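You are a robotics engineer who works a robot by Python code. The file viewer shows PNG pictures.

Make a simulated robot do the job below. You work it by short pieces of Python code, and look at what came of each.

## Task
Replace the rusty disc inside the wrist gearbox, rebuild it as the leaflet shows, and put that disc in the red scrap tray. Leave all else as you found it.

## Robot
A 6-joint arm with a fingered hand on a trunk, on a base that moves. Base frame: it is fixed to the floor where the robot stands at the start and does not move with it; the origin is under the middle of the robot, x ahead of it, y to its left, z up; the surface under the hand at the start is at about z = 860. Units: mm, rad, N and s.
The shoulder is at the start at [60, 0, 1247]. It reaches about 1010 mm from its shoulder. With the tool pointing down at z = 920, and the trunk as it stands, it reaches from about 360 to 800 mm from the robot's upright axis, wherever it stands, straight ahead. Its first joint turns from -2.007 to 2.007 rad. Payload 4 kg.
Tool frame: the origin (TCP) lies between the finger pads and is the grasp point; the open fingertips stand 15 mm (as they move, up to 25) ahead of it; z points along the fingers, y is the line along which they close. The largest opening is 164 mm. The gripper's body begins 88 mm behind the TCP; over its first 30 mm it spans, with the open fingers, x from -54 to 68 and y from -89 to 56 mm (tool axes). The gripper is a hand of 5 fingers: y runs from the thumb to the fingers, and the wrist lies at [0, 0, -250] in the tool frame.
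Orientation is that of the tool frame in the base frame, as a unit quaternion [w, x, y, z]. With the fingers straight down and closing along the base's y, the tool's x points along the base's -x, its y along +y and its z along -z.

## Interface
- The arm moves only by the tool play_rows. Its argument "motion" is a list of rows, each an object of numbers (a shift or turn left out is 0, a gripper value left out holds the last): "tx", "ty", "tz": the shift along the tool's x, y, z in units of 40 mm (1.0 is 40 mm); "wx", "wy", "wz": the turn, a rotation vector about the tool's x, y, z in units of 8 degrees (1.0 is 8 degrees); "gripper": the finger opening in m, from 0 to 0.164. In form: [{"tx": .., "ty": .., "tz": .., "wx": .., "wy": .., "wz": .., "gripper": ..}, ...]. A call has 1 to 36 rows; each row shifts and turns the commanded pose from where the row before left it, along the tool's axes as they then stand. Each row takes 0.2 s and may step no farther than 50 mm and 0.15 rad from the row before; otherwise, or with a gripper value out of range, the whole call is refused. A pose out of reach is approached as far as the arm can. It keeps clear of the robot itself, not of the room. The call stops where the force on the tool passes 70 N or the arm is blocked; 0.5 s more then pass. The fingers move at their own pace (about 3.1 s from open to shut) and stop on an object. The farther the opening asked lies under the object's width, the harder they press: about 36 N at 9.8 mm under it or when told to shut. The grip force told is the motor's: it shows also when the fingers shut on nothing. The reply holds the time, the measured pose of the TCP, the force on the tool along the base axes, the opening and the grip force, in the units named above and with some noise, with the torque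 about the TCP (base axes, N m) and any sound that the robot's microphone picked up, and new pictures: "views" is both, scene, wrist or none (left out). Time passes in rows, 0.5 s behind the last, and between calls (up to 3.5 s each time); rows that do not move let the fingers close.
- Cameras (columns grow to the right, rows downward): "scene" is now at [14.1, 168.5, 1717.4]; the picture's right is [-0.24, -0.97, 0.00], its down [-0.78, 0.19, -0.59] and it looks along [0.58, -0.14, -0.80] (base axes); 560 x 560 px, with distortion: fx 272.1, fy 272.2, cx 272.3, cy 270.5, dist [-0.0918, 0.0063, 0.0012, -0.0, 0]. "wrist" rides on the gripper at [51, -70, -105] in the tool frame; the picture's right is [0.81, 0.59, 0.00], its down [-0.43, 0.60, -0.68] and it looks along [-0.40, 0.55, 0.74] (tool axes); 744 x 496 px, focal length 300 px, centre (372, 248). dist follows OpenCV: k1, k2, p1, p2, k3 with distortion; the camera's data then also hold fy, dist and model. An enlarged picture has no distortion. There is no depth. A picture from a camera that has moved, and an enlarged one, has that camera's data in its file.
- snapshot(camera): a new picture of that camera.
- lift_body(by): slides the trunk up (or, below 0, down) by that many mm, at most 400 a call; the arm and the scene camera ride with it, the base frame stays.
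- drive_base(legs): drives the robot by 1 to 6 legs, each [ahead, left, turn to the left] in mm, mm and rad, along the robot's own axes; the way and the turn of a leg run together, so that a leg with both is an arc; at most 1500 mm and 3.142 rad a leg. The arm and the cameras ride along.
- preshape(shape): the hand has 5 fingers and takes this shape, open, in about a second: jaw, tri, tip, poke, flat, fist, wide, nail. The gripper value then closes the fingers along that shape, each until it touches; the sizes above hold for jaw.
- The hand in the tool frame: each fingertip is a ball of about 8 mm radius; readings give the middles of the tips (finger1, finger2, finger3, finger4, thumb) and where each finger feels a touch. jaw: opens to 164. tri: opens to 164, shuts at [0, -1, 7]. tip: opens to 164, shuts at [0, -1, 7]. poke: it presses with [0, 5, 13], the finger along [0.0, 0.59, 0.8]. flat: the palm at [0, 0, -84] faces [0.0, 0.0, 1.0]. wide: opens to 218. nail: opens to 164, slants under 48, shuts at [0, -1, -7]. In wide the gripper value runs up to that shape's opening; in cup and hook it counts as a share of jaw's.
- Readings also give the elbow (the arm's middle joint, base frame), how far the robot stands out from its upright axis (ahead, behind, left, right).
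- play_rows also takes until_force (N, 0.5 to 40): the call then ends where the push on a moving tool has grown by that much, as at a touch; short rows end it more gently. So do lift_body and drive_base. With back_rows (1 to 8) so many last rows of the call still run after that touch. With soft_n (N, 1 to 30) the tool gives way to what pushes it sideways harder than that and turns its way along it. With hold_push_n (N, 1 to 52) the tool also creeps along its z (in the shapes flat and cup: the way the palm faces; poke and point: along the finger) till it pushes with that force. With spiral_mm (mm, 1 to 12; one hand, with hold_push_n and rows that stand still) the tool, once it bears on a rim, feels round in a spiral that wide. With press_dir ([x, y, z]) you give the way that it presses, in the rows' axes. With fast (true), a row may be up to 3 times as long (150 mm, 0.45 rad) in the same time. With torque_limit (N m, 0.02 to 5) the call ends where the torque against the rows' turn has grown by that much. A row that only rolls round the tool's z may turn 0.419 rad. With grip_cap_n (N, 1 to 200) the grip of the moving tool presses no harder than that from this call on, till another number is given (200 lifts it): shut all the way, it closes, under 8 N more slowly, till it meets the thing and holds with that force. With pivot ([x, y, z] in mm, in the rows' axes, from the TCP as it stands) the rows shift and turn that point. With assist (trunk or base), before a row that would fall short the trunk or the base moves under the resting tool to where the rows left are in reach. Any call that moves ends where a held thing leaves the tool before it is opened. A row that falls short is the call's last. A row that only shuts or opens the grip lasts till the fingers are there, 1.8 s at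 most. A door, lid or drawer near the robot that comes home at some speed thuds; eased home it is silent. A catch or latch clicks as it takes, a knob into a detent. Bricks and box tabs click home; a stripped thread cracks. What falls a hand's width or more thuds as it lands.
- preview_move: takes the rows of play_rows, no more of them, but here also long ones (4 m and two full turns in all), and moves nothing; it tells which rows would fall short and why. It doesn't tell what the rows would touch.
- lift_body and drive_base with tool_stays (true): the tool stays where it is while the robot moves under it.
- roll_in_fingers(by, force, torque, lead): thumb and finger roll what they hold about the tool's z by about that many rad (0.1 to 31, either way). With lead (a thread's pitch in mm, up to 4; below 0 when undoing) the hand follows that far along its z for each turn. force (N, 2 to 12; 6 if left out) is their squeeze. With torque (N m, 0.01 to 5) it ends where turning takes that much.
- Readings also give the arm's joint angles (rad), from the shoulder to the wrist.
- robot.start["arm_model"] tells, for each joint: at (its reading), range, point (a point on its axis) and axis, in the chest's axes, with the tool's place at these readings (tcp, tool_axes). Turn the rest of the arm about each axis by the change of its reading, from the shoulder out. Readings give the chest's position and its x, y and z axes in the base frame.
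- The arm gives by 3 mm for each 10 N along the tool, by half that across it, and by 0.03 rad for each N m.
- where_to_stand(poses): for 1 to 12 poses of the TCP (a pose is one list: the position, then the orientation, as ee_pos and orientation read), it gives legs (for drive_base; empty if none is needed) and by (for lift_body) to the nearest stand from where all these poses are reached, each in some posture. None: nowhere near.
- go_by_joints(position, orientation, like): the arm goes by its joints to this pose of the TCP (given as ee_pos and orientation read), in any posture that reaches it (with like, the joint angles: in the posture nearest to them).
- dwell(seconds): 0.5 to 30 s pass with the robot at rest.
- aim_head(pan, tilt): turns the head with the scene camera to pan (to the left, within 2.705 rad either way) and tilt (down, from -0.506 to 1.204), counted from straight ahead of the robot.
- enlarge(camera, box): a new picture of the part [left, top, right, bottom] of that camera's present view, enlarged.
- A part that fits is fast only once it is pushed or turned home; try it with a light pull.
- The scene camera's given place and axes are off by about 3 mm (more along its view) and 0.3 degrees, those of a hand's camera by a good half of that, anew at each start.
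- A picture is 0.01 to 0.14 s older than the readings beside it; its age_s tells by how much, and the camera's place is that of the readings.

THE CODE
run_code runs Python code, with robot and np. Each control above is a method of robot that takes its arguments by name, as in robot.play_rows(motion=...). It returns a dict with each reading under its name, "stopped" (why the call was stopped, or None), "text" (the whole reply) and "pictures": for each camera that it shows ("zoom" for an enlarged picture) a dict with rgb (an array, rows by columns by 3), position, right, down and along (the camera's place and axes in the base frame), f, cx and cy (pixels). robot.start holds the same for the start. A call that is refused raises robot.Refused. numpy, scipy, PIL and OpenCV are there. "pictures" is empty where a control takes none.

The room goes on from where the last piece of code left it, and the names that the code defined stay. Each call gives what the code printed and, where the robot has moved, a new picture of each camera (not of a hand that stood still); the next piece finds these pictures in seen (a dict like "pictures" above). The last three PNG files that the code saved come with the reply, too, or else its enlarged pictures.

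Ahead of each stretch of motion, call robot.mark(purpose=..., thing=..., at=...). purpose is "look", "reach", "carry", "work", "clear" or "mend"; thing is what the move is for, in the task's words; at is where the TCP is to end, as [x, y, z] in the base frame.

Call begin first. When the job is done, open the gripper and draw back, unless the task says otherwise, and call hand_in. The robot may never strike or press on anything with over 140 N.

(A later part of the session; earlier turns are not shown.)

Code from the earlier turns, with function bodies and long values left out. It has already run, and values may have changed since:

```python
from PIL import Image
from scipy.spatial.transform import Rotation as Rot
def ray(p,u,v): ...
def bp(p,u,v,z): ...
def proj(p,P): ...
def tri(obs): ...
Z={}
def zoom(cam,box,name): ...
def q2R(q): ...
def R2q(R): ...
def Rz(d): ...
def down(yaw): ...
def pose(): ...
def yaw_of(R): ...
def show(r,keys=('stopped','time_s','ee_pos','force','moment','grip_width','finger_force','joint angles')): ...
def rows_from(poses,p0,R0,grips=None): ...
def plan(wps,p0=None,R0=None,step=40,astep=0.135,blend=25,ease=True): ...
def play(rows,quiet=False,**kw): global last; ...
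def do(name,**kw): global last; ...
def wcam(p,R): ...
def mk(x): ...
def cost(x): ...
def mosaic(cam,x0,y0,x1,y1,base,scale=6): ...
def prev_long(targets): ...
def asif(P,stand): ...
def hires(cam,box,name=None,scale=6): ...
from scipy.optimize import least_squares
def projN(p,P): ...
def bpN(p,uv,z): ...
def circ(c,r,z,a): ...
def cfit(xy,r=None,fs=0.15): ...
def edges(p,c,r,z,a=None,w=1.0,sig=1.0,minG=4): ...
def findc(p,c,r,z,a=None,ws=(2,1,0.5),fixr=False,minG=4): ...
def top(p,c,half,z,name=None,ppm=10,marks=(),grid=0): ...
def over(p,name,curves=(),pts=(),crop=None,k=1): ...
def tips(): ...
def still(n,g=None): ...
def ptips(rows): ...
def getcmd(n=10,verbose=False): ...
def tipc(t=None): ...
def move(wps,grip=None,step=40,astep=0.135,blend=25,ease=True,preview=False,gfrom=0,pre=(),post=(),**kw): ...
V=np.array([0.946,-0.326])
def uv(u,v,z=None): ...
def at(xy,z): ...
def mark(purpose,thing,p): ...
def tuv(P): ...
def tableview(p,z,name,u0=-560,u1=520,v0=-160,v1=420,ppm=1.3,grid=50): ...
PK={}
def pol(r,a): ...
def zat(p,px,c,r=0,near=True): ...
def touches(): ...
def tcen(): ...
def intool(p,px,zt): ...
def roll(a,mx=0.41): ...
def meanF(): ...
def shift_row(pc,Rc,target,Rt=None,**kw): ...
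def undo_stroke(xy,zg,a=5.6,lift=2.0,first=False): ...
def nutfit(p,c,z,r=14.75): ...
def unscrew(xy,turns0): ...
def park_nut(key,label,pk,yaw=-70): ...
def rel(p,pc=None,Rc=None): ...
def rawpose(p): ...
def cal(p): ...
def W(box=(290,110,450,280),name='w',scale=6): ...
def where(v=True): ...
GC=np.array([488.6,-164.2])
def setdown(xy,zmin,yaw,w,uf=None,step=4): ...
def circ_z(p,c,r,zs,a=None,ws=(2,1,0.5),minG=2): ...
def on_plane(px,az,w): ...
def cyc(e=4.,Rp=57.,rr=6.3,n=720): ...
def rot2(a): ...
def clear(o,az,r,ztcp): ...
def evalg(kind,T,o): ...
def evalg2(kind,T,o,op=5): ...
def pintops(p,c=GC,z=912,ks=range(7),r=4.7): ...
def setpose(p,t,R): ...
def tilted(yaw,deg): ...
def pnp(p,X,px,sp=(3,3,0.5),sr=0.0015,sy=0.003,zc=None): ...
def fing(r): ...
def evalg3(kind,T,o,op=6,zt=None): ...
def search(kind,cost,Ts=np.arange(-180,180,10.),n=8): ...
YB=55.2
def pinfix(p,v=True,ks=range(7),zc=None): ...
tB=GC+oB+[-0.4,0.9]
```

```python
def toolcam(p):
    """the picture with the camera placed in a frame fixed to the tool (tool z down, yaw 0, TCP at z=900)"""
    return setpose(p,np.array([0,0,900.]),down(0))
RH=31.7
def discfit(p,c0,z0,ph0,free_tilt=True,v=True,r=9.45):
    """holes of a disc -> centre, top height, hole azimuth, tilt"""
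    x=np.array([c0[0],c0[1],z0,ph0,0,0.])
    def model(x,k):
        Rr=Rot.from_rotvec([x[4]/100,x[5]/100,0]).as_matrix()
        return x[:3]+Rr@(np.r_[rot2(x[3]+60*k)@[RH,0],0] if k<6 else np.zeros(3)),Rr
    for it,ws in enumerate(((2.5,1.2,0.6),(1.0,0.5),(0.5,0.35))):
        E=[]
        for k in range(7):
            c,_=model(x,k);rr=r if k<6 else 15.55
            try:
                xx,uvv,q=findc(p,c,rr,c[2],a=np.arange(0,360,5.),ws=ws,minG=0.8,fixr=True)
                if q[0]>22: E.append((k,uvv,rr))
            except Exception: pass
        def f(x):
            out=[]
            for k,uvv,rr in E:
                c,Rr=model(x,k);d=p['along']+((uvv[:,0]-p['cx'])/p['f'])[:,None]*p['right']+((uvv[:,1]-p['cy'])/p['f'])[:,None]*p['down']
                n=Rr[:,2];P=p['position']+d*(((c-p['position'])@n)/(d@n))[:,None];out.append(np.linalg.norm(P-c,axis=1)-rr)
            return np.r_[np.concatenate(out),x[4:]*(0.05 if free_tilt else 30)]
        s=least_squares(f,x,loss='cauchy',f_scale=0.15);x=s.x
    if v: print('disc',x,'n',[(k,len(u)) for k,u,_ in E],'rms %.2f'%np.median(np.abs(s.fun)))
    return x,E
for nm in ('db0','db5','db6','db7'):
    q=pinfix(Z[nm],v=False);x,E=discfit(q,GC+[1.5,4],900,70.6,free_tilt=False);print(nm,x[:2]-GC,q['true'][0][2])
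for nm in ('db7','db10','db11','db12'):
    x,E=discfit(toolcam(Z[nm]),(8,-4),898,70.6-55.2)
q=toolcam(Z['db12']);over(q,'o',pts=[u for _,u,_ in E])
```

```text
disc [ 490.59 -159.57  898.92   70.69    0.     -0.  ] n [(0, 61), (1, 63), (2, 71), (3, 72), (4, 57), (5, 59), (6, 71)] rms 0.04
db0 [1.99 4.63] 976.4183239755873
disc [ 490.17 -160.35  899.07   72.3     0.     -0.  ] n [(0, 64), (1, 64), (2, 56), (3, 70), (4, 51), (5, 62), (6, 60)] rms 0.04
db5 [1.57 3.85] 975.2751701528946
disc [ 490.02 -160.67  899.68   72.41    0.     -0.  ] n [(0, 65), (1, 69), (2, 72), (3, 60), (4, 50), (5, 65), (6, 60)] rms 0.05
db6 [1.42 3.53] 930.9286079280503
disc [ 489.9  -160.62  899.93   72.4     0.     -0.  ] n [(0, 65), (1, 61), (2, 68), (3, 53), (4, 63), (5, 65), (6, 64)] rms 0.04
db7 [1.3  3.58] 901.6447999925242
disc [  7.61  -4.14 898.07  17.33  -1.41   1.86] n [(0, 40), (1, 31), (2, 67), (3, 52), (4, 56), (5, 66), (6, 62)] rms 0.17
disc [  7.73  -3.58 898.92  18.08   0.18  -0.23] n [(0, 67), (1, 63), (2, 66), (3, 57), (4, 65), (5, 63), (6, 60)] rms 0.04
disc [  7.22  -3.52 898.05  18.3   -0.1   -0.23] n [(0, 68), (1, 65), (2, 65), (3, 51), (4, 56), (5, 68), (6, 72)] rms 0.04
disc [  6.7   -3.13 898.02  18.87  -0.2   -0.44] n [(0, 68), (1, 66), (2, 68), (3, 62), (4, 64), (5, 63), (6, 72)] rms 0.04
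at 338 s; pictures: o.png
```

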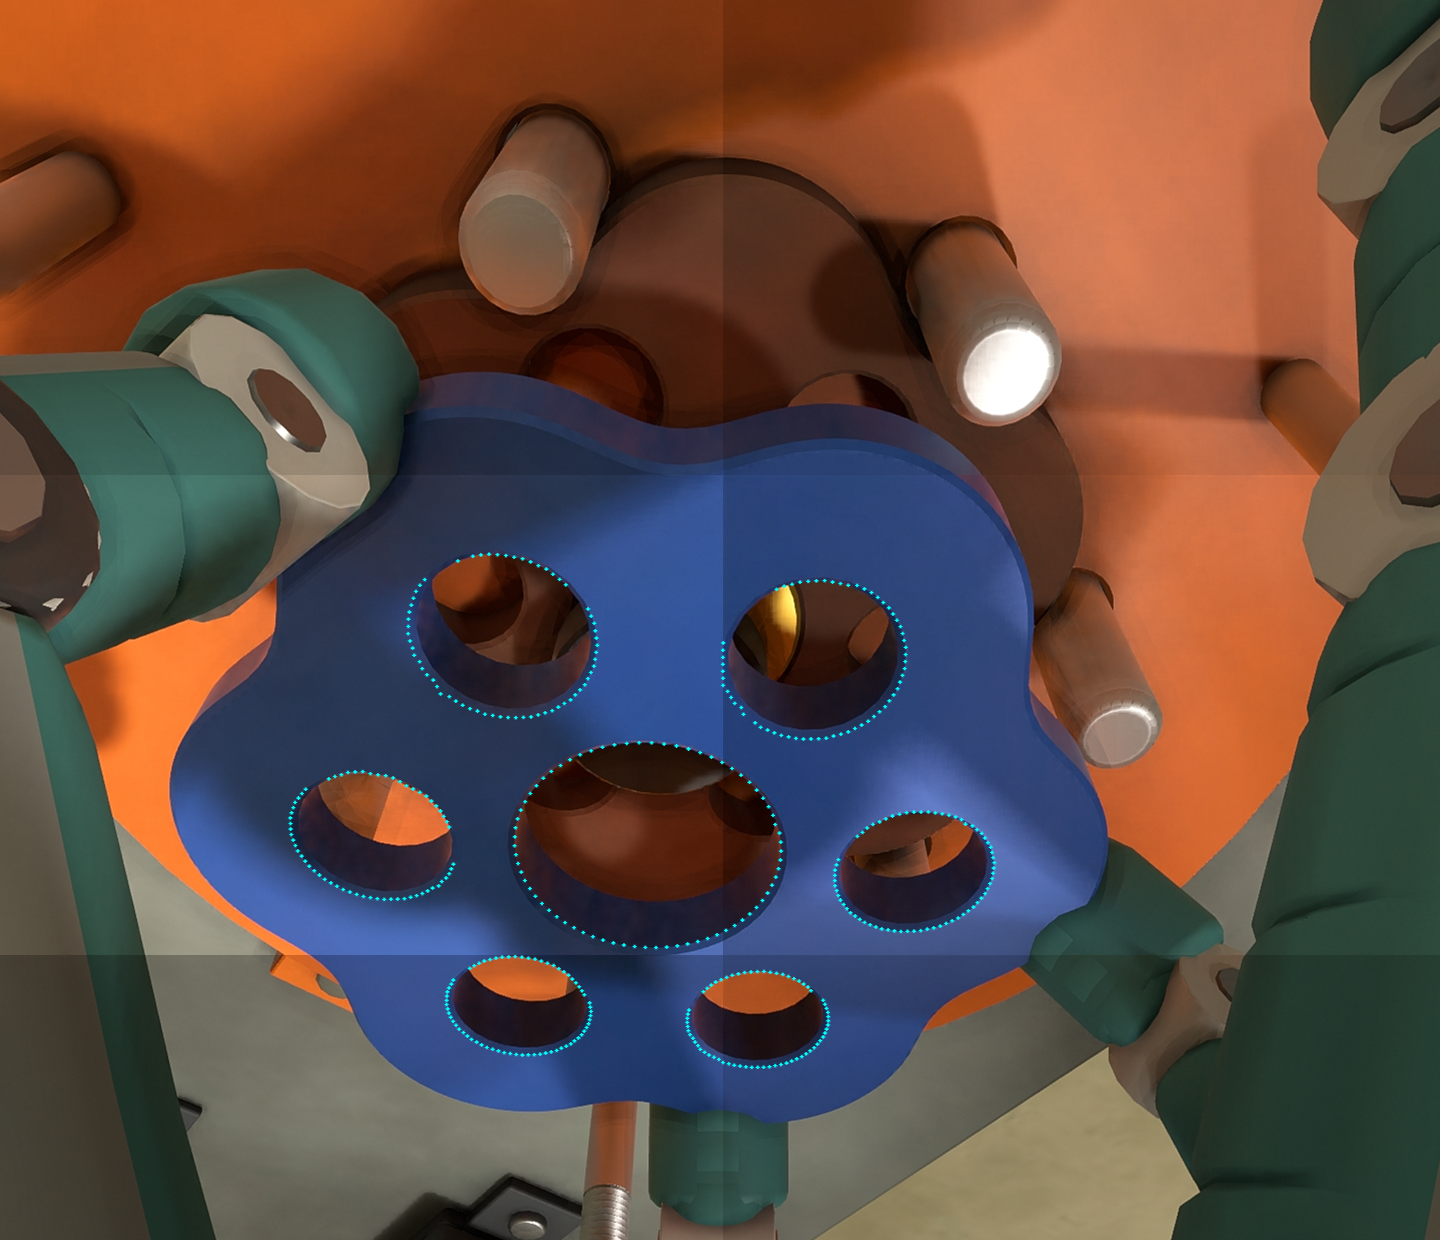

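```python
import inspect
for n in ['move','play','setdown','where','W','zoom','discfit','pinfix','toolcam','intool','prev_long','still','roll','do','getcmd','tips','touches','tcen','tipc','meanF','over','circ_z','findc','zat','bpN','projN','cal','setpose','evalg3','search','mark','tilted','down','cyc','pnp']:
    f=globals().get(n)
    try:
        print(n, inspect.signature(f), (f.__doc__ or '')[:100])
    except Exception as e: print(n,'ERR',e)
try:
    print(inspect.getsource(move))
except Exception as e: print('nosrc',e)
print(getcmd())
print(PK)
```

```text
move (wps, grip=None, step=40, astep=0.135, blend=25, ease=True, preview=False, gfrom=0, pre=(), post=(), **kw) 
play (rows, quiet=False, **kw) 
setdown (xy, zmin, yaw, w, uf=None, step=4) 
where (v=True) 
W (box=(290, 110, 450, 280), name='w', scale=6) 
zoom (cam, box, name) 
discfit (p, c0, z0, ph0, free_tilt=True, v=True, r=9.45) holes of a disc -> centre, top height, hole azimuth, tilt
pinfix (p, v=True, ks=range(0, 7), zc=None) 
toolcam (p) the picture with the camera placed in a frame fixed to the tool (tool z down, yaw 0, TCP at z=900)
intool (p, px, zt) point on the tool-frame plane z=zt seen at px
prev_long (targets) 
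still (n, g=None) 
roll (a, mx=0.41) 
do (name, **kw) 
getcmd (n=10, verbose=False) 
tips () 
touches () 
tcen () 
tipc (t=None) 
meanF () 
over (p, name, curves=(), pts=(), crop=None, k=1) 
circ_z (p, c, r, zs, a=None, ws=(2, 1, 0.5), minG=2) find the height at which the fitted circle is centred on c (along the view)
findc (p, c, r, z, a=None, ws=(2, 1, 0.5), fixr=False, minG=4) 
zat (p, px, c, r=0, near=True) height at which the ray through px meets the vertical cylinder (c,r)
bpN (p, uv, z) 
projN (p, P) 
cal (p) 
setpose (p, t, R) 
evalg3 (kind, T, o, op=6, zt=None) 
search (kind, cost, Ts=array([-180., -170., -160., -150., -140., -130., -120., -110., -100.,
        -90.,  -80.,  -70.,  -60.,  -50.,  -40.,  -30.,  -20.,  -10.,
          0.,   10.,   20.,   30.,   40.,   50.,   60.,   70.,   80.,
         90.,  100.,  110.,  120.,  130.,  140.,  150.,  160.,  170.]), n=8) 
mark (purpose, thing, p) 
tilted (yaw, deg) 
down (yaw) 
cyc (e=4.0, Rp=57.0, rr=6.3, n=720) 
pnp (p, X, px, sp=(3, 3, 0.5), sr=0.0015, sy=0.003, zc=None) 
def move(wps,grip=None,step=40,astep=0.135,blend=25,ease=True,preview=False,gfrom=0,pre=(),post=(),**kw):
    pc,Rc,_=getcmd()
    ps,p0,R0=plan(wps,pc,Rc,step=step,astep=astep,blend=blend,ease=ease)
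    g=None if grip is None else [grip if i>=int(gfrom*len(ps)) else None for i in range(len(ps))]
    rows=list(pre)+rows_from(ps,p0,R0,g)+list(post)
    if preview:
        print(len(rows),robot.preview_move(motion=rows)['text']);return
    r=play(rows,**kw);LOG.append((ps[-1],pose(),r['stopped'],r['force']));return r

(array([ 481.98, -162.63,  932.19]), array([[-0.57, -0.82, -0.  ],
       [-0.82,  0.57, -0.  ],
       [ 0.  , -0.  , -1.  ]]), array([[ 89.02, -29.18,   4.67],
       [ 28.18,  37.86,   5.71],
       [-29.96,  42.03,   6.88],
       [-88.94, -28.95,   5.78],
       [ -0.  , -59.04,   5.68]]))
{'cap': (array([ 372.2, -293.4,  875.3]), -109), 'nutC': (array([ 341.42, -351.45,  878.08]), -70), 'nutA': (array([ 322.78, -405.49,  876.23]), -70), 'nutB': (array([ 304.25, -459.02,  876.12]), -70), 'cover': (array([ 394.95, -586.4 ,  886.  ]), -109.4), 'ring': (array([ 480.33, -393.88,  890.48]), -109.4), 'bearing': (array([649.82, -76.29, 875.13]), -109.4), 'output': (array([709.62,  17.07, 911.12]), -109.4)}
at 338 s; pictures: scene, wrist
```

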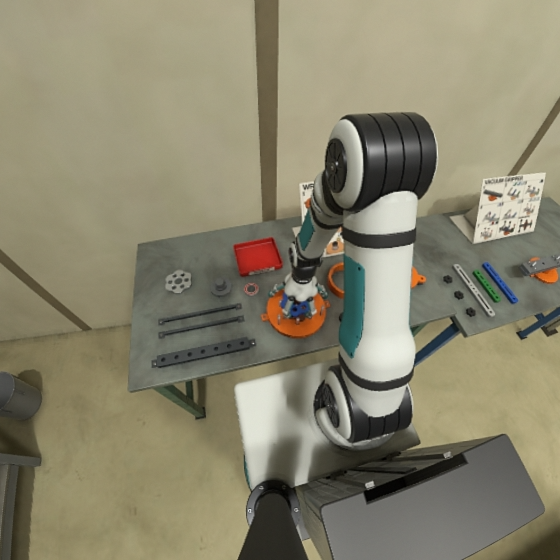

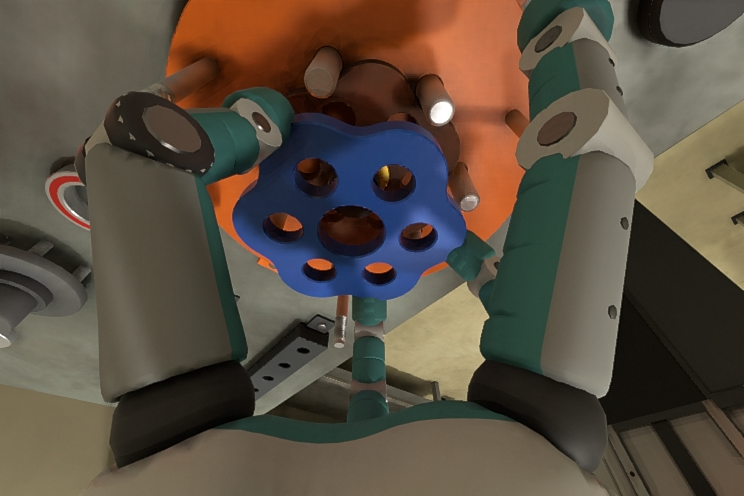

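```python
p=zoom('scene',[145,255,275,385],'s_rails')
print(p['rgb'].shape,p['position'],p['f'])
for nm,P in dict(a=uv(300,15,872),b=uv(300,66,872),sp=uv(397,228,869.5),out=uv(243,148,918),bar=uv(430,-78,880)).items(): print(nm,P,projN(p,P))
a=np.linspace(0,2*np.pi,60)
over(p,'s_rails_o',curves=[np.array([uv(202,15,872),uv(450,15,872)]),np.array([uv(202,66,872),uv(450,66,872)]),np.array([uv(181,-78,880),uv(480,-78,880)]),uv(397,228,869.5)+np.c_[54*np.cos(a),54*np.sin(a),0*a]])
```

```text
(560, 560, 3) [ 155.4  148.3 1717.3] 1129.1
a [602.39 114.31 872.  ] [283.99 294.41]
b [650.64  97.68 872.  ] [277.73 239.57]
sp [835.51 136.63 869.5 ] [153.09 108.22]
out [709.63  17.03 918.  ] [325.12 116.17]
bar [556.79 267.61 880.  ] [118.28 441.16]
at 338 s; pictures: s_rails.png, s_rails_o.png
```

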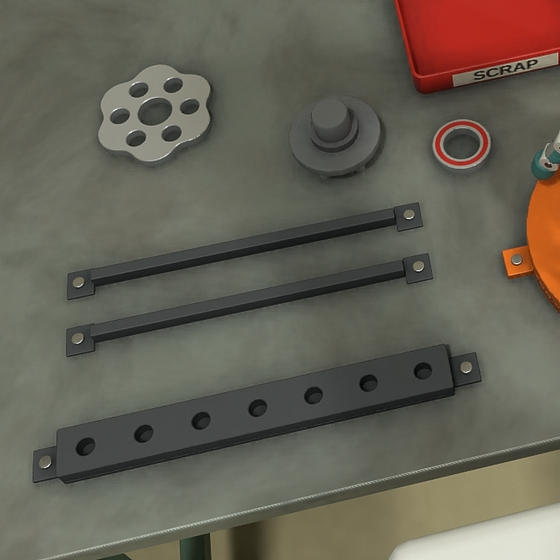

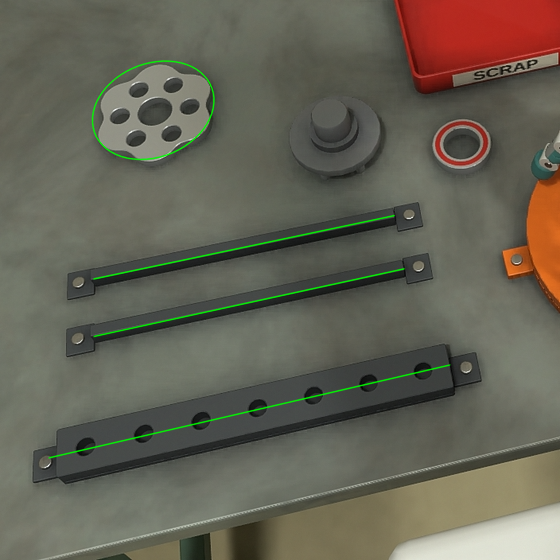

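```python
YP=80.6
cB=uv(295,43)[:2]; tP=cB-rot2(YP)@np.array([6.7,-3.1])
print(tP)
mark('carry','blue disc',at(tP,884))
wps=[(at((482,-162.6),985),down(55.2)),(at(tP,975),down(YP)),(at(tP,897),down(YP))]
move(wps,preview=True)
move(wps,step=40,blend=22)
p=W((200,60,520,330),'b1',3)
```

```text
[623.1   94.35]
12 every row is in reach
fingertips at the last pose, as now bent (base frame): [[637.0, 2.0, 892.0], [581.0, 73.0, 891.0], [587.0, 131.0, 890.0], [666.0, 178.0, 891.0], [681.0, 85.0, 891.0]]
{'stopped': None, 'time_s': 340.5, 'ee_pos': [622.7, 94.9, 897.8], 'force': [0.4, -1.0, -4.7], 'moment': [0.01, 0.01, 0.01], 'grip_width': 91.4, 'finger_force': 16.6, 'joint angles': [-0.578, 0.728, 0.0, 1.911, 0.005, 0.503, -2.738]} yaw 80.7 zaxis [  -0.3    0.  -100. ]
   > touch: [-, [26.9, 36.4, 6.5], [-27.8, 40.9, 7.1], -, [-0.6, -56.9, 6.4]]
   > joints allow a turn about the tool's z of: [5.76, -0.175]
at 340 s; pictures: scene, wrist, b1.png
```

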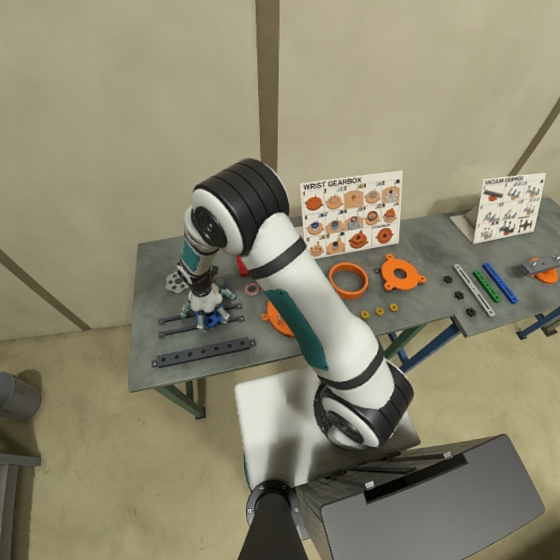

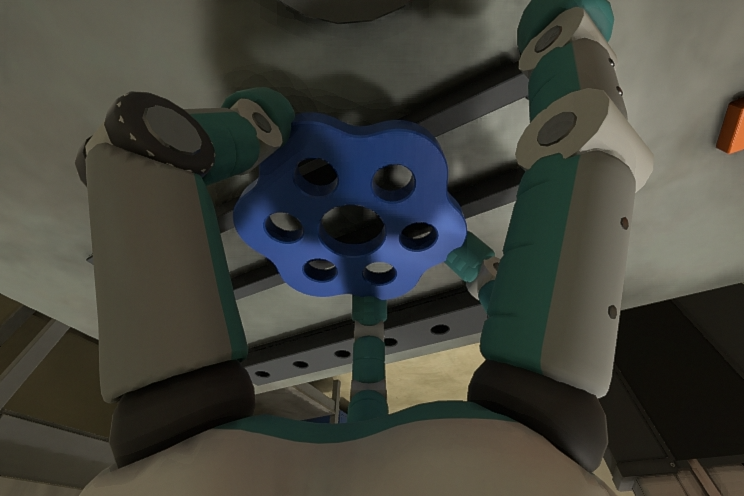

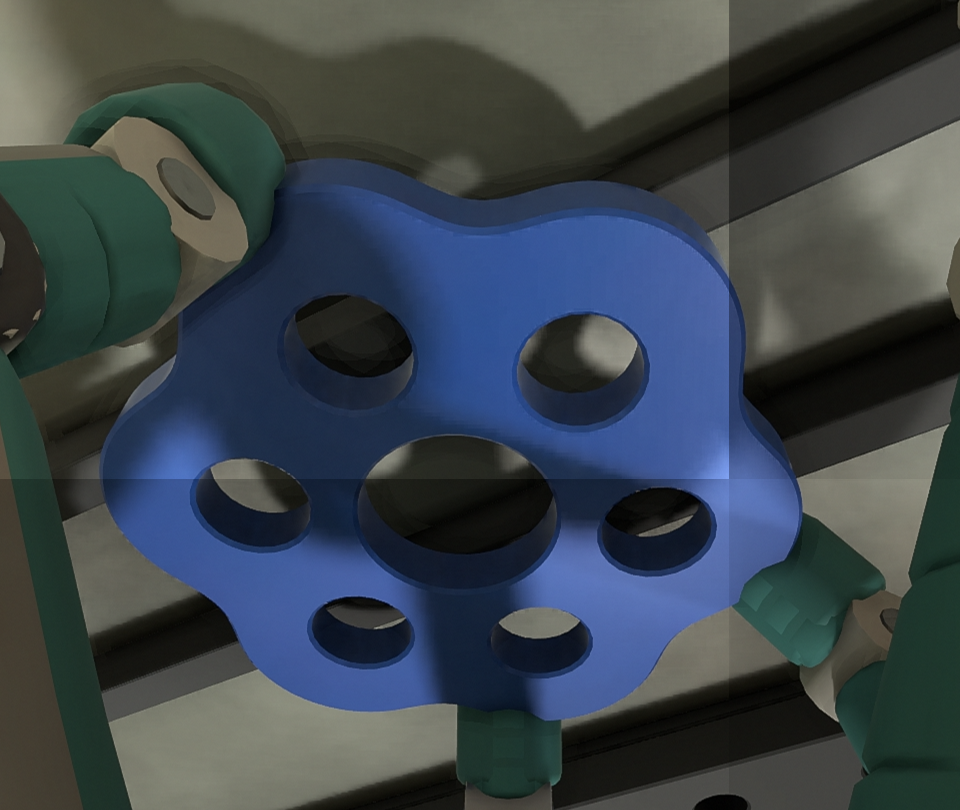

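```python
p=Z['b1']
for nm,px in dict(farTopNear=[(770,205),(958,126)],farTopFar=[(770,155),(958,72)],farSideBottom=[(760,135),(958,45)],nearTopNear=[(805,487),(945,428)],nearTopFar=[(790,455),(945,395)],nearL=[(108,720),(260,668)],nearL2=[(105,690),(250,645)]).items():
    print(nm,[np.round(tuv(bpN(p,q,872)),1) for q in px])
x,E=discfit(p,cB,895.8,18.9+YP)
print(tuv(x[:3]))
```

```text
farTopNear [array([237.9,  58.8]), array([211.9,  57.9])]
farTopFar [array([236.1,  65.6]), array([211. ,  64.9])]
farSideBottom [array([236.6,  68.8]), array([210.5,  68.2])]
nearTopNear [array([246.2,   5.3]), array([221.1,   7.3])]
nearTopFar [array([246.8,  13.6]), array([220. ,  14.3])]
nearL [array([411.1,   9.3]), array([367.4,   8.6])]
nearL2 [array([403.8,  18. ]), array([364.6,  15.7])]
disc [627.71 102.35 894.78  99.83   0.11  -0.02] n [(0, 70), (1, 67), (2, 71), (3, 57), (4, 58), (5, 62), (6, 72)] rms 0.05
[297.3   42.87]
at 340 s; pictures: none, as the robot has not moved
```

```python
tP2=tP-5*V[:2] if len(V)>2 else tP-5*np.array(V)
print(tP2)
mark('carry','blue disc',at(tP2,884))
move([(at(tP2,891),down(YP)),(at(tP2,880),down(YP))],step=4,blend=2,until_force=3.5)
p=W((200,60,520,330),'b2',3)
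xb,E=discfit(toolcam(p),(6.7,-3.1),898,18.9)
do('dwell',seconds=0.5)
```

```text
[618.37  95.98]
{'stopped': "stopped in row 6: the force on the tool changed by as much as was asked; the commanded pose now lies on the row's line, as far along as the tool got", 'time_s': 342.2, 'ee_pos': [619.1, 96.5, 884.6], 'force': [0.5, -0.2, -4.3], 'moment': [-0.02, 0.0, -0.01], 'grip_width': 91.4, 'finger_force': 16.1, 'joint angles': [-0.581, 0.75, 0.0, 1.918, 0.005, 0.473, -2.733]} yaw 80.7 zaxis [   0.    0. -100.]
   > touch: [-, [27.3, 35.9, 6.2], [-27.3, 41.4, 6.8], -, [-0.2, -56.9, 6.2]]
   > joints allow a turn about the tool's z of: [5.76, -0.175]
   > stopped in row 6: the force on the tool changed by as much as was asked; the commanded pose now lies on the row's line, as far along as the tool got
disc [  6.21  -2.94 897.81  19.42  -0.29  -0.19] n [(0, 67), (1, 64), (2, 67), (3, 55), (4, 58), (5, 61), (6, 70)] rms 0.04
{'stopped': None, 'time_s': 342.7, 'ee_pos': [619.0, 96.5, 884.7], 'force': [0.3, 0.2, -5.1], 'moment': [0.0, 0.01, 0.0], 'grip_width': 91.4, 'finger_force': 16.4, 'joint angles': [-0.581, 0.75, 0.0, 1.918, 0.005, 0.473, -2.735]} yaw 80.7 zaxis [  -0.3    0.  -100. ]
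   > mean force: [-0.5, -0.25, -4.31]
   > touch: [-, [26.9, 35.6, 6.0], [-27.3, 41.3, 6.9], -, [-0.6, -56.8, 6.0]]
at 343 s; pictures: scene, wrist, b2.png
```

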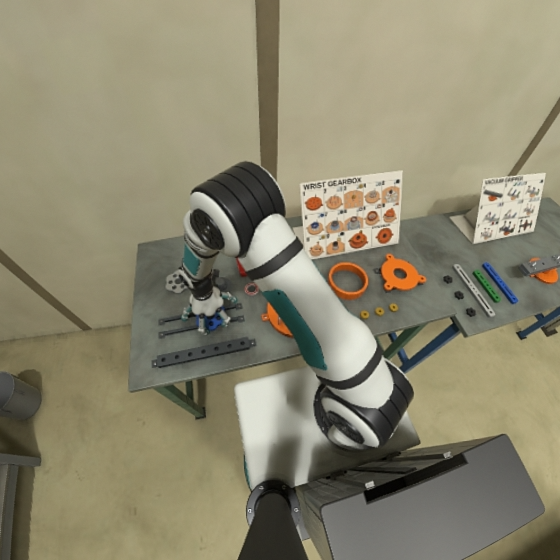

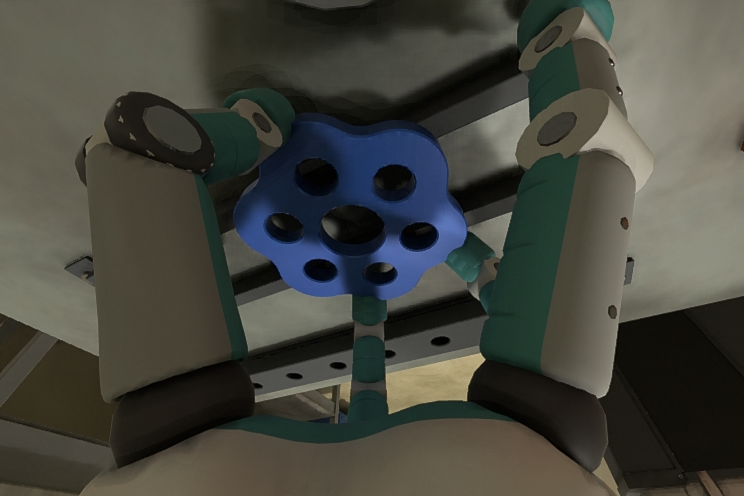

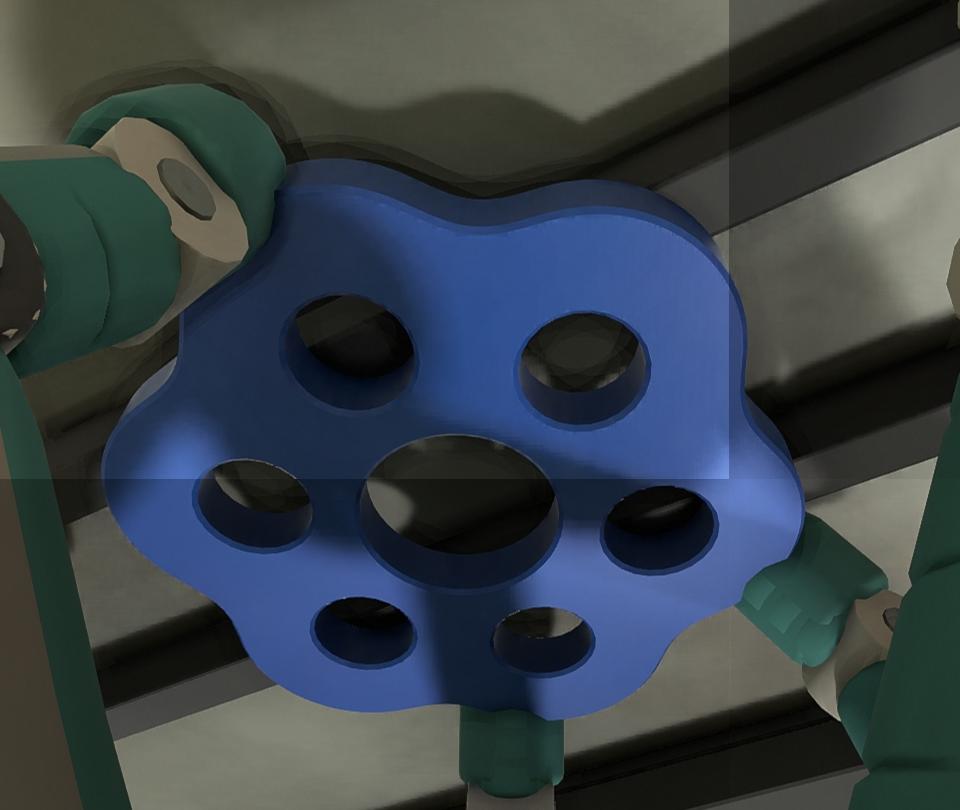

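```python
play([{'tz':1.8/40},{},{}])
pc,Rc,_=getcmd(verbose=True)
PK['blue']=(pc.copy(),YP)
mark('clear','blue disc',pc+[0,0,70])
play([{'gripper':0.120}])
p=W((200,60,520,330),'b3',3)
xb,E=discfit(toolcam(p),(6.7,-3.1),899,18.9)
move([(pc+[0,0,70],down(YP))])
do('preshape',shape='nail')
print(tips())
```

```text
{'stopped': None, 'time_s': 343.3, 'ee_pos': [619.0, 96.6, 884.1], 'force': [0.6, -1.6, 1.6], 'moment': [0.01, -0.02, -0.02], 'grip_width': 91.4, 'finger_force': 16.4, 'joint angles': [-0.583, 0.752, 0.0, 1.916, 0.005, 0.471, -2.733]} yaw 80.7 zaxis [   0.     0.3 -100. ]
   > mean force: [-0.14, -1.22, 1.04]
   > touch: [-, [27.1, 36.2, 6.7], [-27.7, 40.4, 7.6], -, [-0.1, -56.8, 6.3]]
   > joints allow a turn about the tool's z of: [5.76, -0.175]
cmd [618.33  95.95 882.66] yaw 80.57 z [   0.05   -0.06 -100.  ] rms 0.27 10
{'stopped': None, 'time_s': 345.9, 'ee_pos': [618.6, 97.0, 884.2], 'force': [0.7, 0.0, -0.1], 'moment': [0.01, 0.01, -0.01], 'grip_width': 120.9, 'finger_force': 0.2, 'joint angles': [-0.583, 0.752, 0.0, 1.916, 0.007, 0.471, -2.733]} yaw 80.7 zaxis [   0.     0.3 -100. ]
   > mean force: [0.1, -0.38, -0.18]
   > joints allow a turn about the tool's z of: [5.76, -0.175]
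disc [  6.05  -3.32 898.13  19.2   -0.37  -0.24] n [(0, 65), (1, 65), (2, 67), (3, 52), (4, 55), (5, 62), (6, 70)] rms 0.04
{'stopped': None, 'time_s': 346.9, 'ee_pos': [617.9, 96.3, 952.8], 'force': [0.1, 0.5, 0.9], 'moment': [0.0, -0.02, -0.01], 'grip_width': 120.4, 'finger_force': 0.0, 'joint angles': [-0.583, 0.595, 0.0, 1.955, 0.005, 0.592, -2.731]} yaw 80.7 zaxis [   0.     0.3 -100. ]
   > joints allow a turn about the tool's z of: [5.76, -0.175]
{'stopped': None, 'time_s': 347.8, 'ee_pos': [617.7, 96.2, 952.5], 'force': [0.1, -0.5, -0.4], 'moment': [0.01, -0.02, -0.01], 'grip_width': 160.6, 'finger_force': 0.0, 'joint angles': [-0.583, 0.595, 0.0, 1.955, 0.005, 0.592, -2.731]} yaw 80.7 zaxis [   0.     0.3 -100. ]
[[ 112.2  -37.4   -9.9]
 [  53.1   73.4    6.8]
 [ -52.7   73.2    6.3]
 [-113.2  -37.3  -11.2]
 [  -0.3  -89.1    6.5]]
at 348 s; pictures: scene, wrist, b3.png
```

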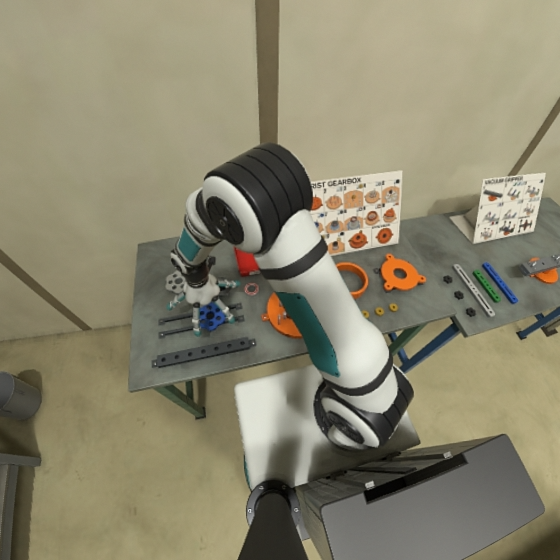

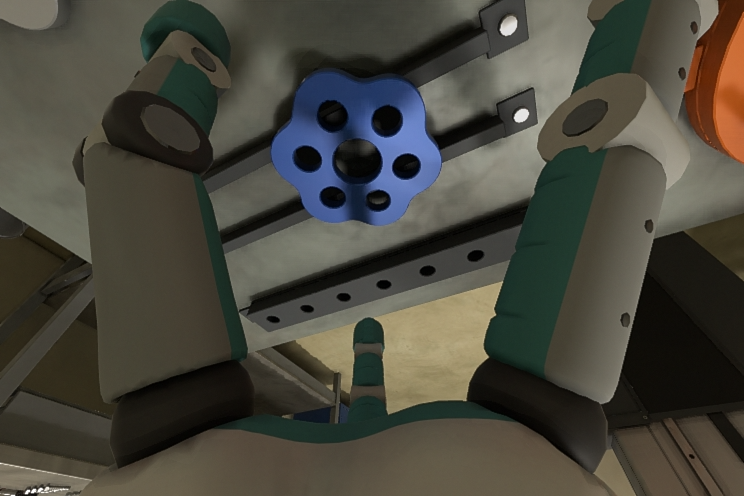

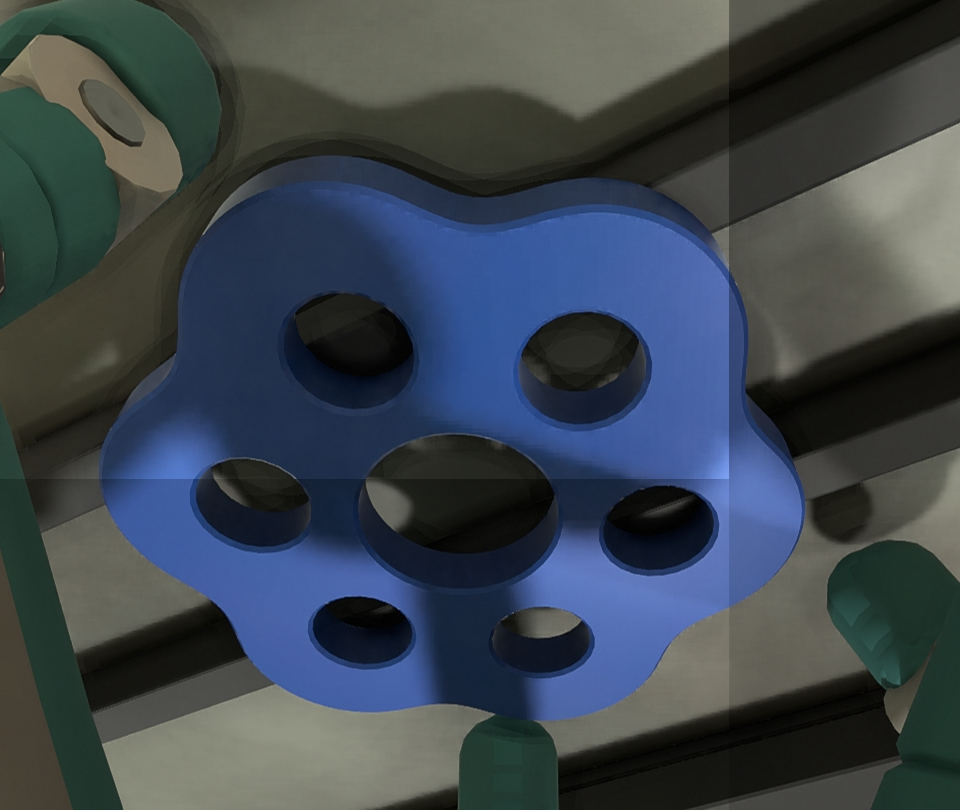

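```python
print(fing(24)[::max(1,len(fing(24))//12)])
oc=4*rot2(70.6)[:,0]
for T in np.arange(-220,-20,2.):
    cl=np.array([np.min([clear(oc,az,r,897) for r in (18,28)],0) for az in (T,T+144,T-144)]+[np.min([clear(oc,az,r,890) for r in (94,104,115)],0) for az in (T+72,T-72)])
    if cl.min()>2: print(T,T+90,cl[:3,0],cl[:,1])
p=zoom('scene',[262,272,332,342],'s_g')
```

```text
[[ 24.     6.5    9.  ]
 [ 26.48   2.04   9.1 ]
 [ 28.96  -2.42   9.2 ]
 [ 31.44  -6.88   9.3 ]
 [ 33.92 -11.34   9.4 ]
 [ 36.4  -15.8    9.5 ]
 [ 36.4  -15.8    9.5 ]
 [ 40.52 -21.16   9.8 ]
 [ 44.64 -26.52  10.1 ]
 [ 48.76 -31.88  10.4 ]
 [ 52.88 -37.24  10.7 ]
 [ 57.   -42.6   11.  ]
 [ 57.   -42.6   11.  ]
 [ 54.4  -52.08  11.  ]
 [ 51.8  -61.56  11.  ]
 [ 49.2  -71.04  11.  ]
 [ 46.6  -80.52  11.  ]
 [ 44.   -90.    11.  ]]
-142.0 -52.0 [6.1  2.09 7.72] [12.94 23.54 24.85 49.56 42.89]
-140.0 -50.0 [7.26 3.13 6.34] [12.59 25.48 22.82 47.17 45.26]
-138.0 -48.0 [8.5  4.28 4.98] [12.49 27.47 20.82 44.78 47.55]
-136.0 -46.0 [9.8  5.51 3.68] [12.62 29.5  18.88 42.38 49.68]
-134.0 -44.0 [11.15  6.8   2.45] [12.99 31.55 16.99 39.97 51.8 ]
-82.0 8.0 [9.28 4.19 5.01] [58.54 37.45 28.98  3.14  9.65]
-80.0 10.0 [8.   5.52 3.81] [57.48 35.33 31.08  5.94  6.63]
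-78.0 12.0 [6.79 6.9  2.7 ] [55.67 33.2  33.19  8.69  3.58]
-30.0 60.0 [6.1  2.23 6.32] [11.06 10.3  37.97 60.21 37.34]
-28.0 62.0 [4.84 3.45 5.22] [10.21 11.8  35.89 58.13 39.81]
-26.0 64.0 [3.65 4.74 4.23] [ 9.59 13.42 33.84 56.04 42.23]
-24.0 66.0 [2.56 6.09 3.35] [ 9.21 15.16 31.82 53.93 44.65]
at 348 s; pictures: s_g.png
```

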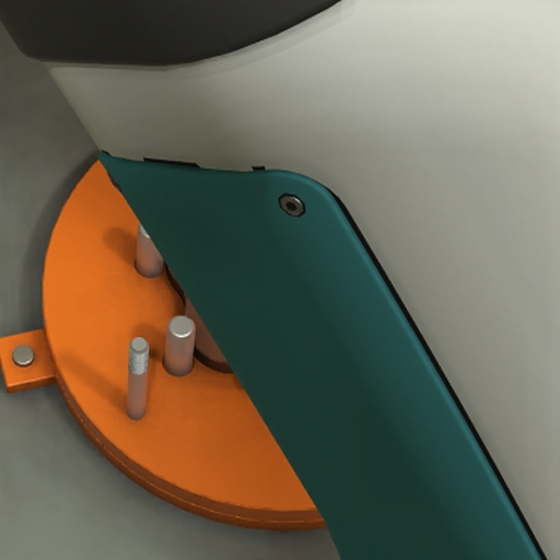

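```python
YK=-47.5; cK=GC+4*rot2(70.6)[:,0]
mark('reach','black cam',at(cK,894))
wps=[(at((590,40),985),down(55)),(at(cK,985),down(YK)),(at(cK,935),down(YK))]
move(wps,grip=42,preview=True)
move(wps,grip=42,step=35,blend=20)
print(tips())
p=W((250,70,490,290),'k1',4)
q=pinfix(p)
```

```text
19 every row is in reach
fingertips at the last pose, as now bent (base frame): [[387.0, -102.0, 945.0], [508.0, -72.0, 928.0], [580.0, -150.0, 928.0], [539.0, -269.0, 946.0], [424.0, -220.0, 928.0]]
{'stopped': None, 'time_s': 352.1, 'ee_pos': [491.4, -161.4, 934.9], 'force': [0.7, 0.0, -0.2], 'moment': [-0.02, 0.02, 0.0], 'grip_width': 42.2, 'finger_force': 0.0, 'joint angles': [0.045, 0.449, 0.0, 2.323, 0.017, 0.372, -1.134]} yaw -47.5 zaxis [  -0.3    0.8 -100. ]
   > joints allow a turn about the tool's z of: [4.014, -1.92]
[[ 111.3  -36.1   -8.7]
 [  16.9   22.6   -8.2]
 [ -17.7   23.1   -7.8]
 [-113.2  -37.3  -11.2]
 [  -0.4  -28.8   -7.6]]
pinfix n=5 rms 0.11 [ 489.09 -161.78  934.22] rel [0.49 2.42] yaw -47.35 tilt [-0.12  0.55] moved [-0.65 -0.97 -0.91]
at 352 s; pictures: scene, wrist, k1.png
```

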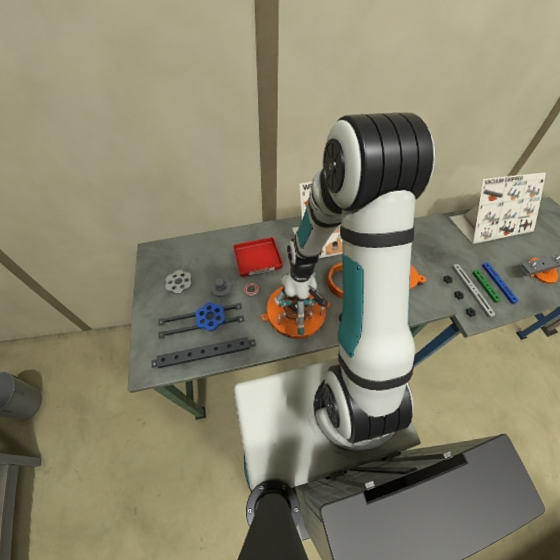

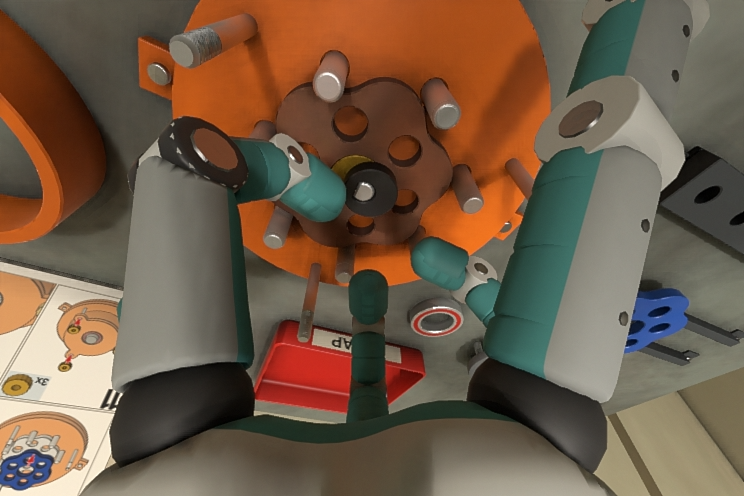

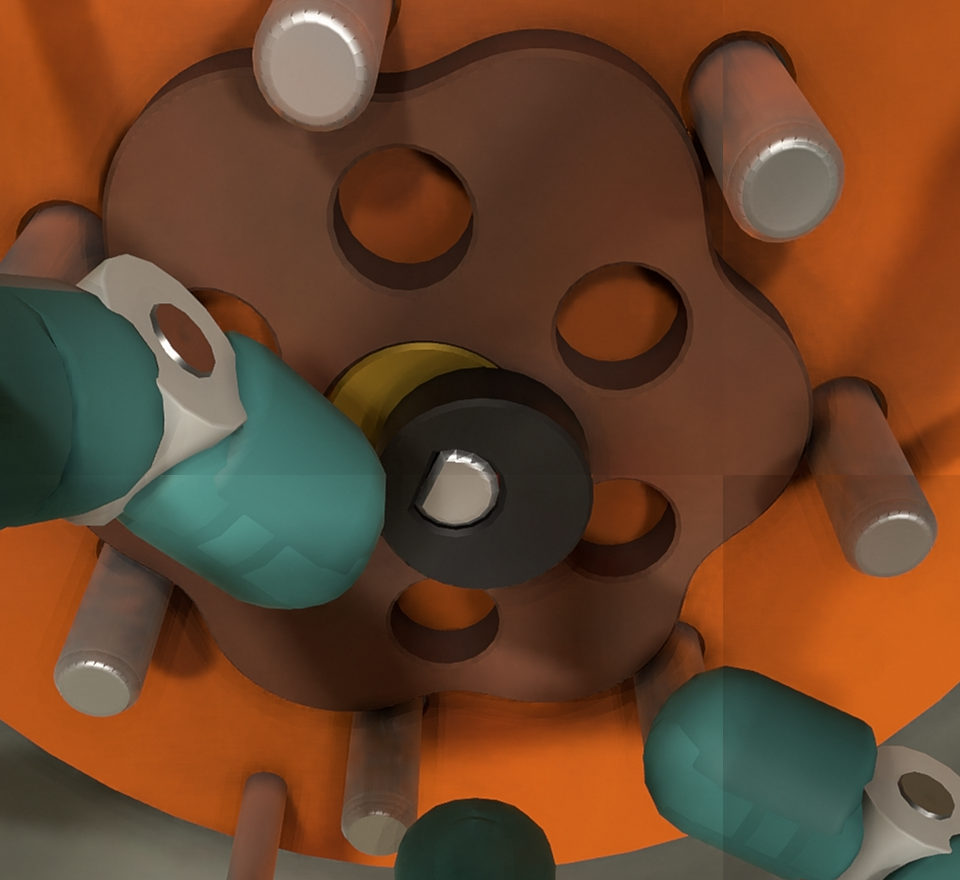

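```python
x,E=discfit(q,GC+4*rot2(-109.4)[:,0],890.3,-19.4)
print('rusty rel',x[:2]-GC)
xc,uvv,qq=findc(q,cK,15,900.2,ws=(2.5,1.2,0.6),minG=1.0)
print('cam',xc,xc[:2]-GC,qq)
p2=W((335,150,410,225),'k1z',6)
p2=setpose(p2,*q['true'])
Image.fromarray(np.clip(p2['rgb'].astype(float)**0.6*255**0.4,0,255).astype(np.uint8)).resize((900,900),Image.BICUBIC).save('k1zz.png')
print(p2['rgb'].shape)
```

```text
disc [ 483.92 -167.96  898.27   25.22    0.51   -0.57] n [(0, 25), (5, 29), (6, 32)] rms 0.09
rusty rel [-4.68 -3.76]
cam [ 489.22 -160.2    15.15] [0.62 4.  ] (111, 114, 0.074)
(450, 450, 3)
at 352 s; pictures: k1z.png, k1zz.png
```

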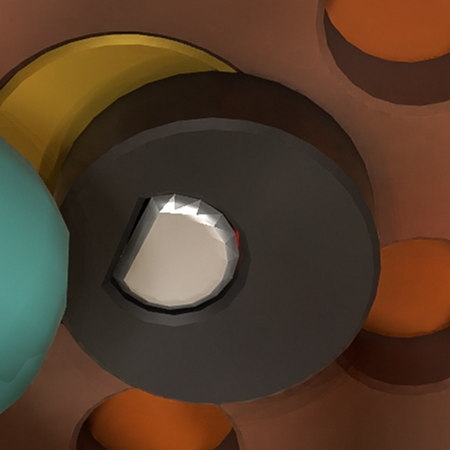

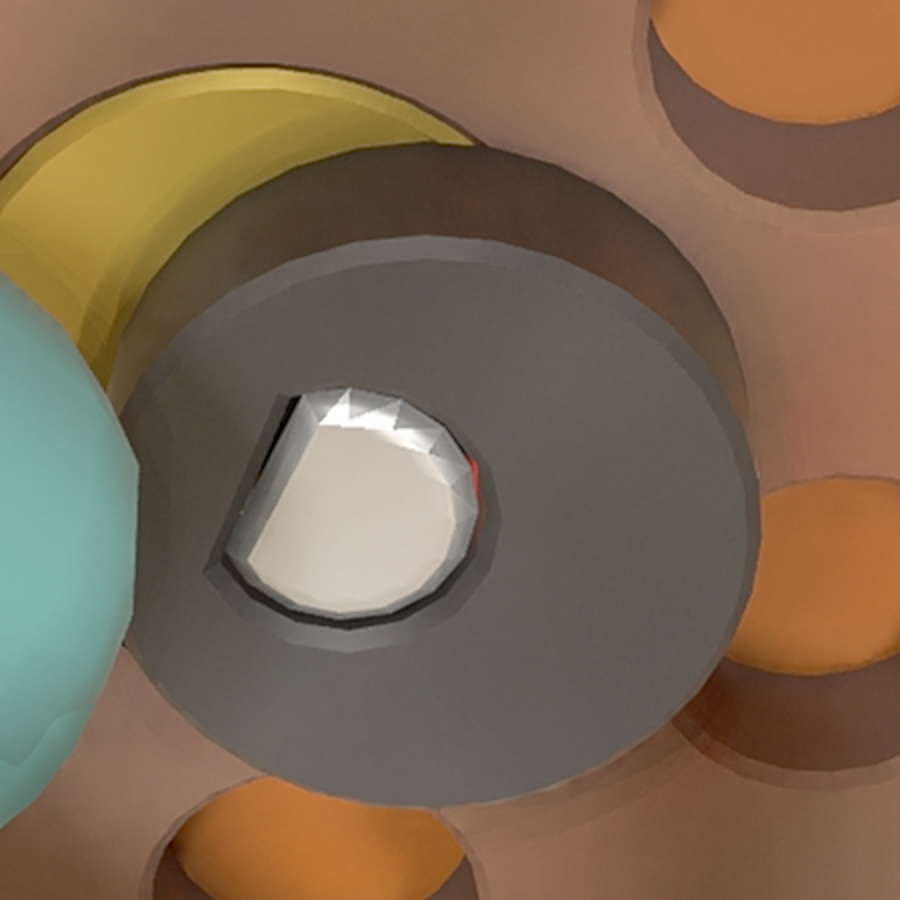

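```python
H=[bpN(q,px,890.3)[:2]-GC for px in [(403,216),(622,325),(628,527),(445,620)]]
c0=4*rot2(-109.4)[:,0]
for h in H: print(h,np.hypot(*(h-c0)),np.degrees(np.arctan2(*(h-c0)[::-1])))
ph=np.degrees(np.arctan2(*(H[0]-c0)[::-1]))
x,E=discfit(q,GC+c0,890.3,ph,free_tilt=False)
print('rusty rel',x[:2]-GC)
# D flat on the cam top
A=bpN(p2,(281/2,396/2),900.2);Bq=bpN(p2,(205/2,572/2),900.2)
d=(Bq-A)[:2];print('flat',A[:2]-GC,Bq[:2]-GC,np.degrees(np.arctan2(d[1],d[0])),np.linalg.norm(d))
A=bpN(p2,(321/2,427/2),901.5);Bq=bpN(p2,(247/2,560/2),901.5)
d=(Bq-A)[:2];print('shaft flat',A[:2]-GC,Bq[:2]-GC,np.degrees(np.arctan2(d[1],d[0])),np.linalg.norm(d))
P=[bpN(p2,np.array(px)/2,900.2)[:2]-GC for px in [(205,572),(262,626),(345,651),(420,636),(490,575),(500,510)]]
print(cfit(np.array(P)))
```

```text
[-32.52  -9.52] 31.713647312100925 -169.56216231500773
[-21.74  19.98] 31.313653560408106 130.6705645096947
[ 9.21 26.87] 32.40127308700678 71.02246458788974
[29.76  1.36] 31.512821747093092 9.370654561233403
disc [ 488.51 -168.28  889.53 -170.07   -0.     -0.  ] n [(0, 64), (1, 38), (3, 50), (4, 50), (5, 70), (6, 28)] rms 0.04
rusty rel [-0.09 -4.08]
flat [-5.97 -3.22] [ 3.53 -5.91] -15.818217689651679 9.870921242573862
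shaft flat [-5.39 -1.36] [ 1.83 -4.06] -20.51571167812507 7.704395939841167
(array([0.11, 0.3 , 7.03]), array([ 0.06, -0.09,  0.01, -0.  ,  0.1 , -0.06]))
at 352 s; pictures: none, as the robot has not moved
```

```python
pc,Rc,_=getcmd()
tK=pc[:2]+np.array([0.3,1.5])
mark('reach','black cam',at(tK,890))
move([(at(tK,899),down(YK))],step=18)
move([(at(tK,887),down(YK))],step=3,until_force=3)
print(tips())
p=W((250,110,490,330),'k2',4)
```

```text
{'stopped': None, 'time_s': 353.1, 'ee_pos': [490.6, -159.5, 898.0], 'force': [0.1, 0.9, 0.1], 'moment': [0.0, -0.01, 0.0], 'grip_width': 42.2, 'finger_force': 0.0, 'joint angles': [0.038, 0.553, 0.0, 2.304, 0.01, 0.281, -1.122]} yaw -47.4 zaxis [   0.4    0.  -100. ]
   > joints allow a turn about the tool's z of: [4.014, -1.92]
{'stopped': "stopped in row 6: the force on the tool changed by as much as was asked; the commanded pose now lies on the row's line, as far along as the tool got", 'time_s': 354.7, 'ee_pos': [490.2, -159.1, 892.4], 'force': [0.9, -0.1, 0.5], 'moment': [0.03, 0.0, 0.03], 'grip_width': 42.2, 'finger_force': 0.0, 'joint angles': [0.037, 0.572, 0.0, 2.3, 0.012, 0.265, -1.122]} yaw -47.4 zaxis [   0.4    0.  -100. ]
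   > touch: [-, [17.9, 18.3, -0.4], -, -, -]
   > joints allow a turn about the tool's z of: [4.014, -1.92]
   > stopped in row 6: the force on the tool changed by as much as was asked; the commanded pose now lies on the row's line, as far along as the tool got
[[ 111.3  -36.1   -8.7]
 [  16.9   22.6   -8.2]
 [ -17.7   23.1   -7.8]
 [-113.2  -37.3  -11.2]
 [  -0.4  -28.8   -7.6]]
at 355 s; pictures: scene, wrist, k2.png
```

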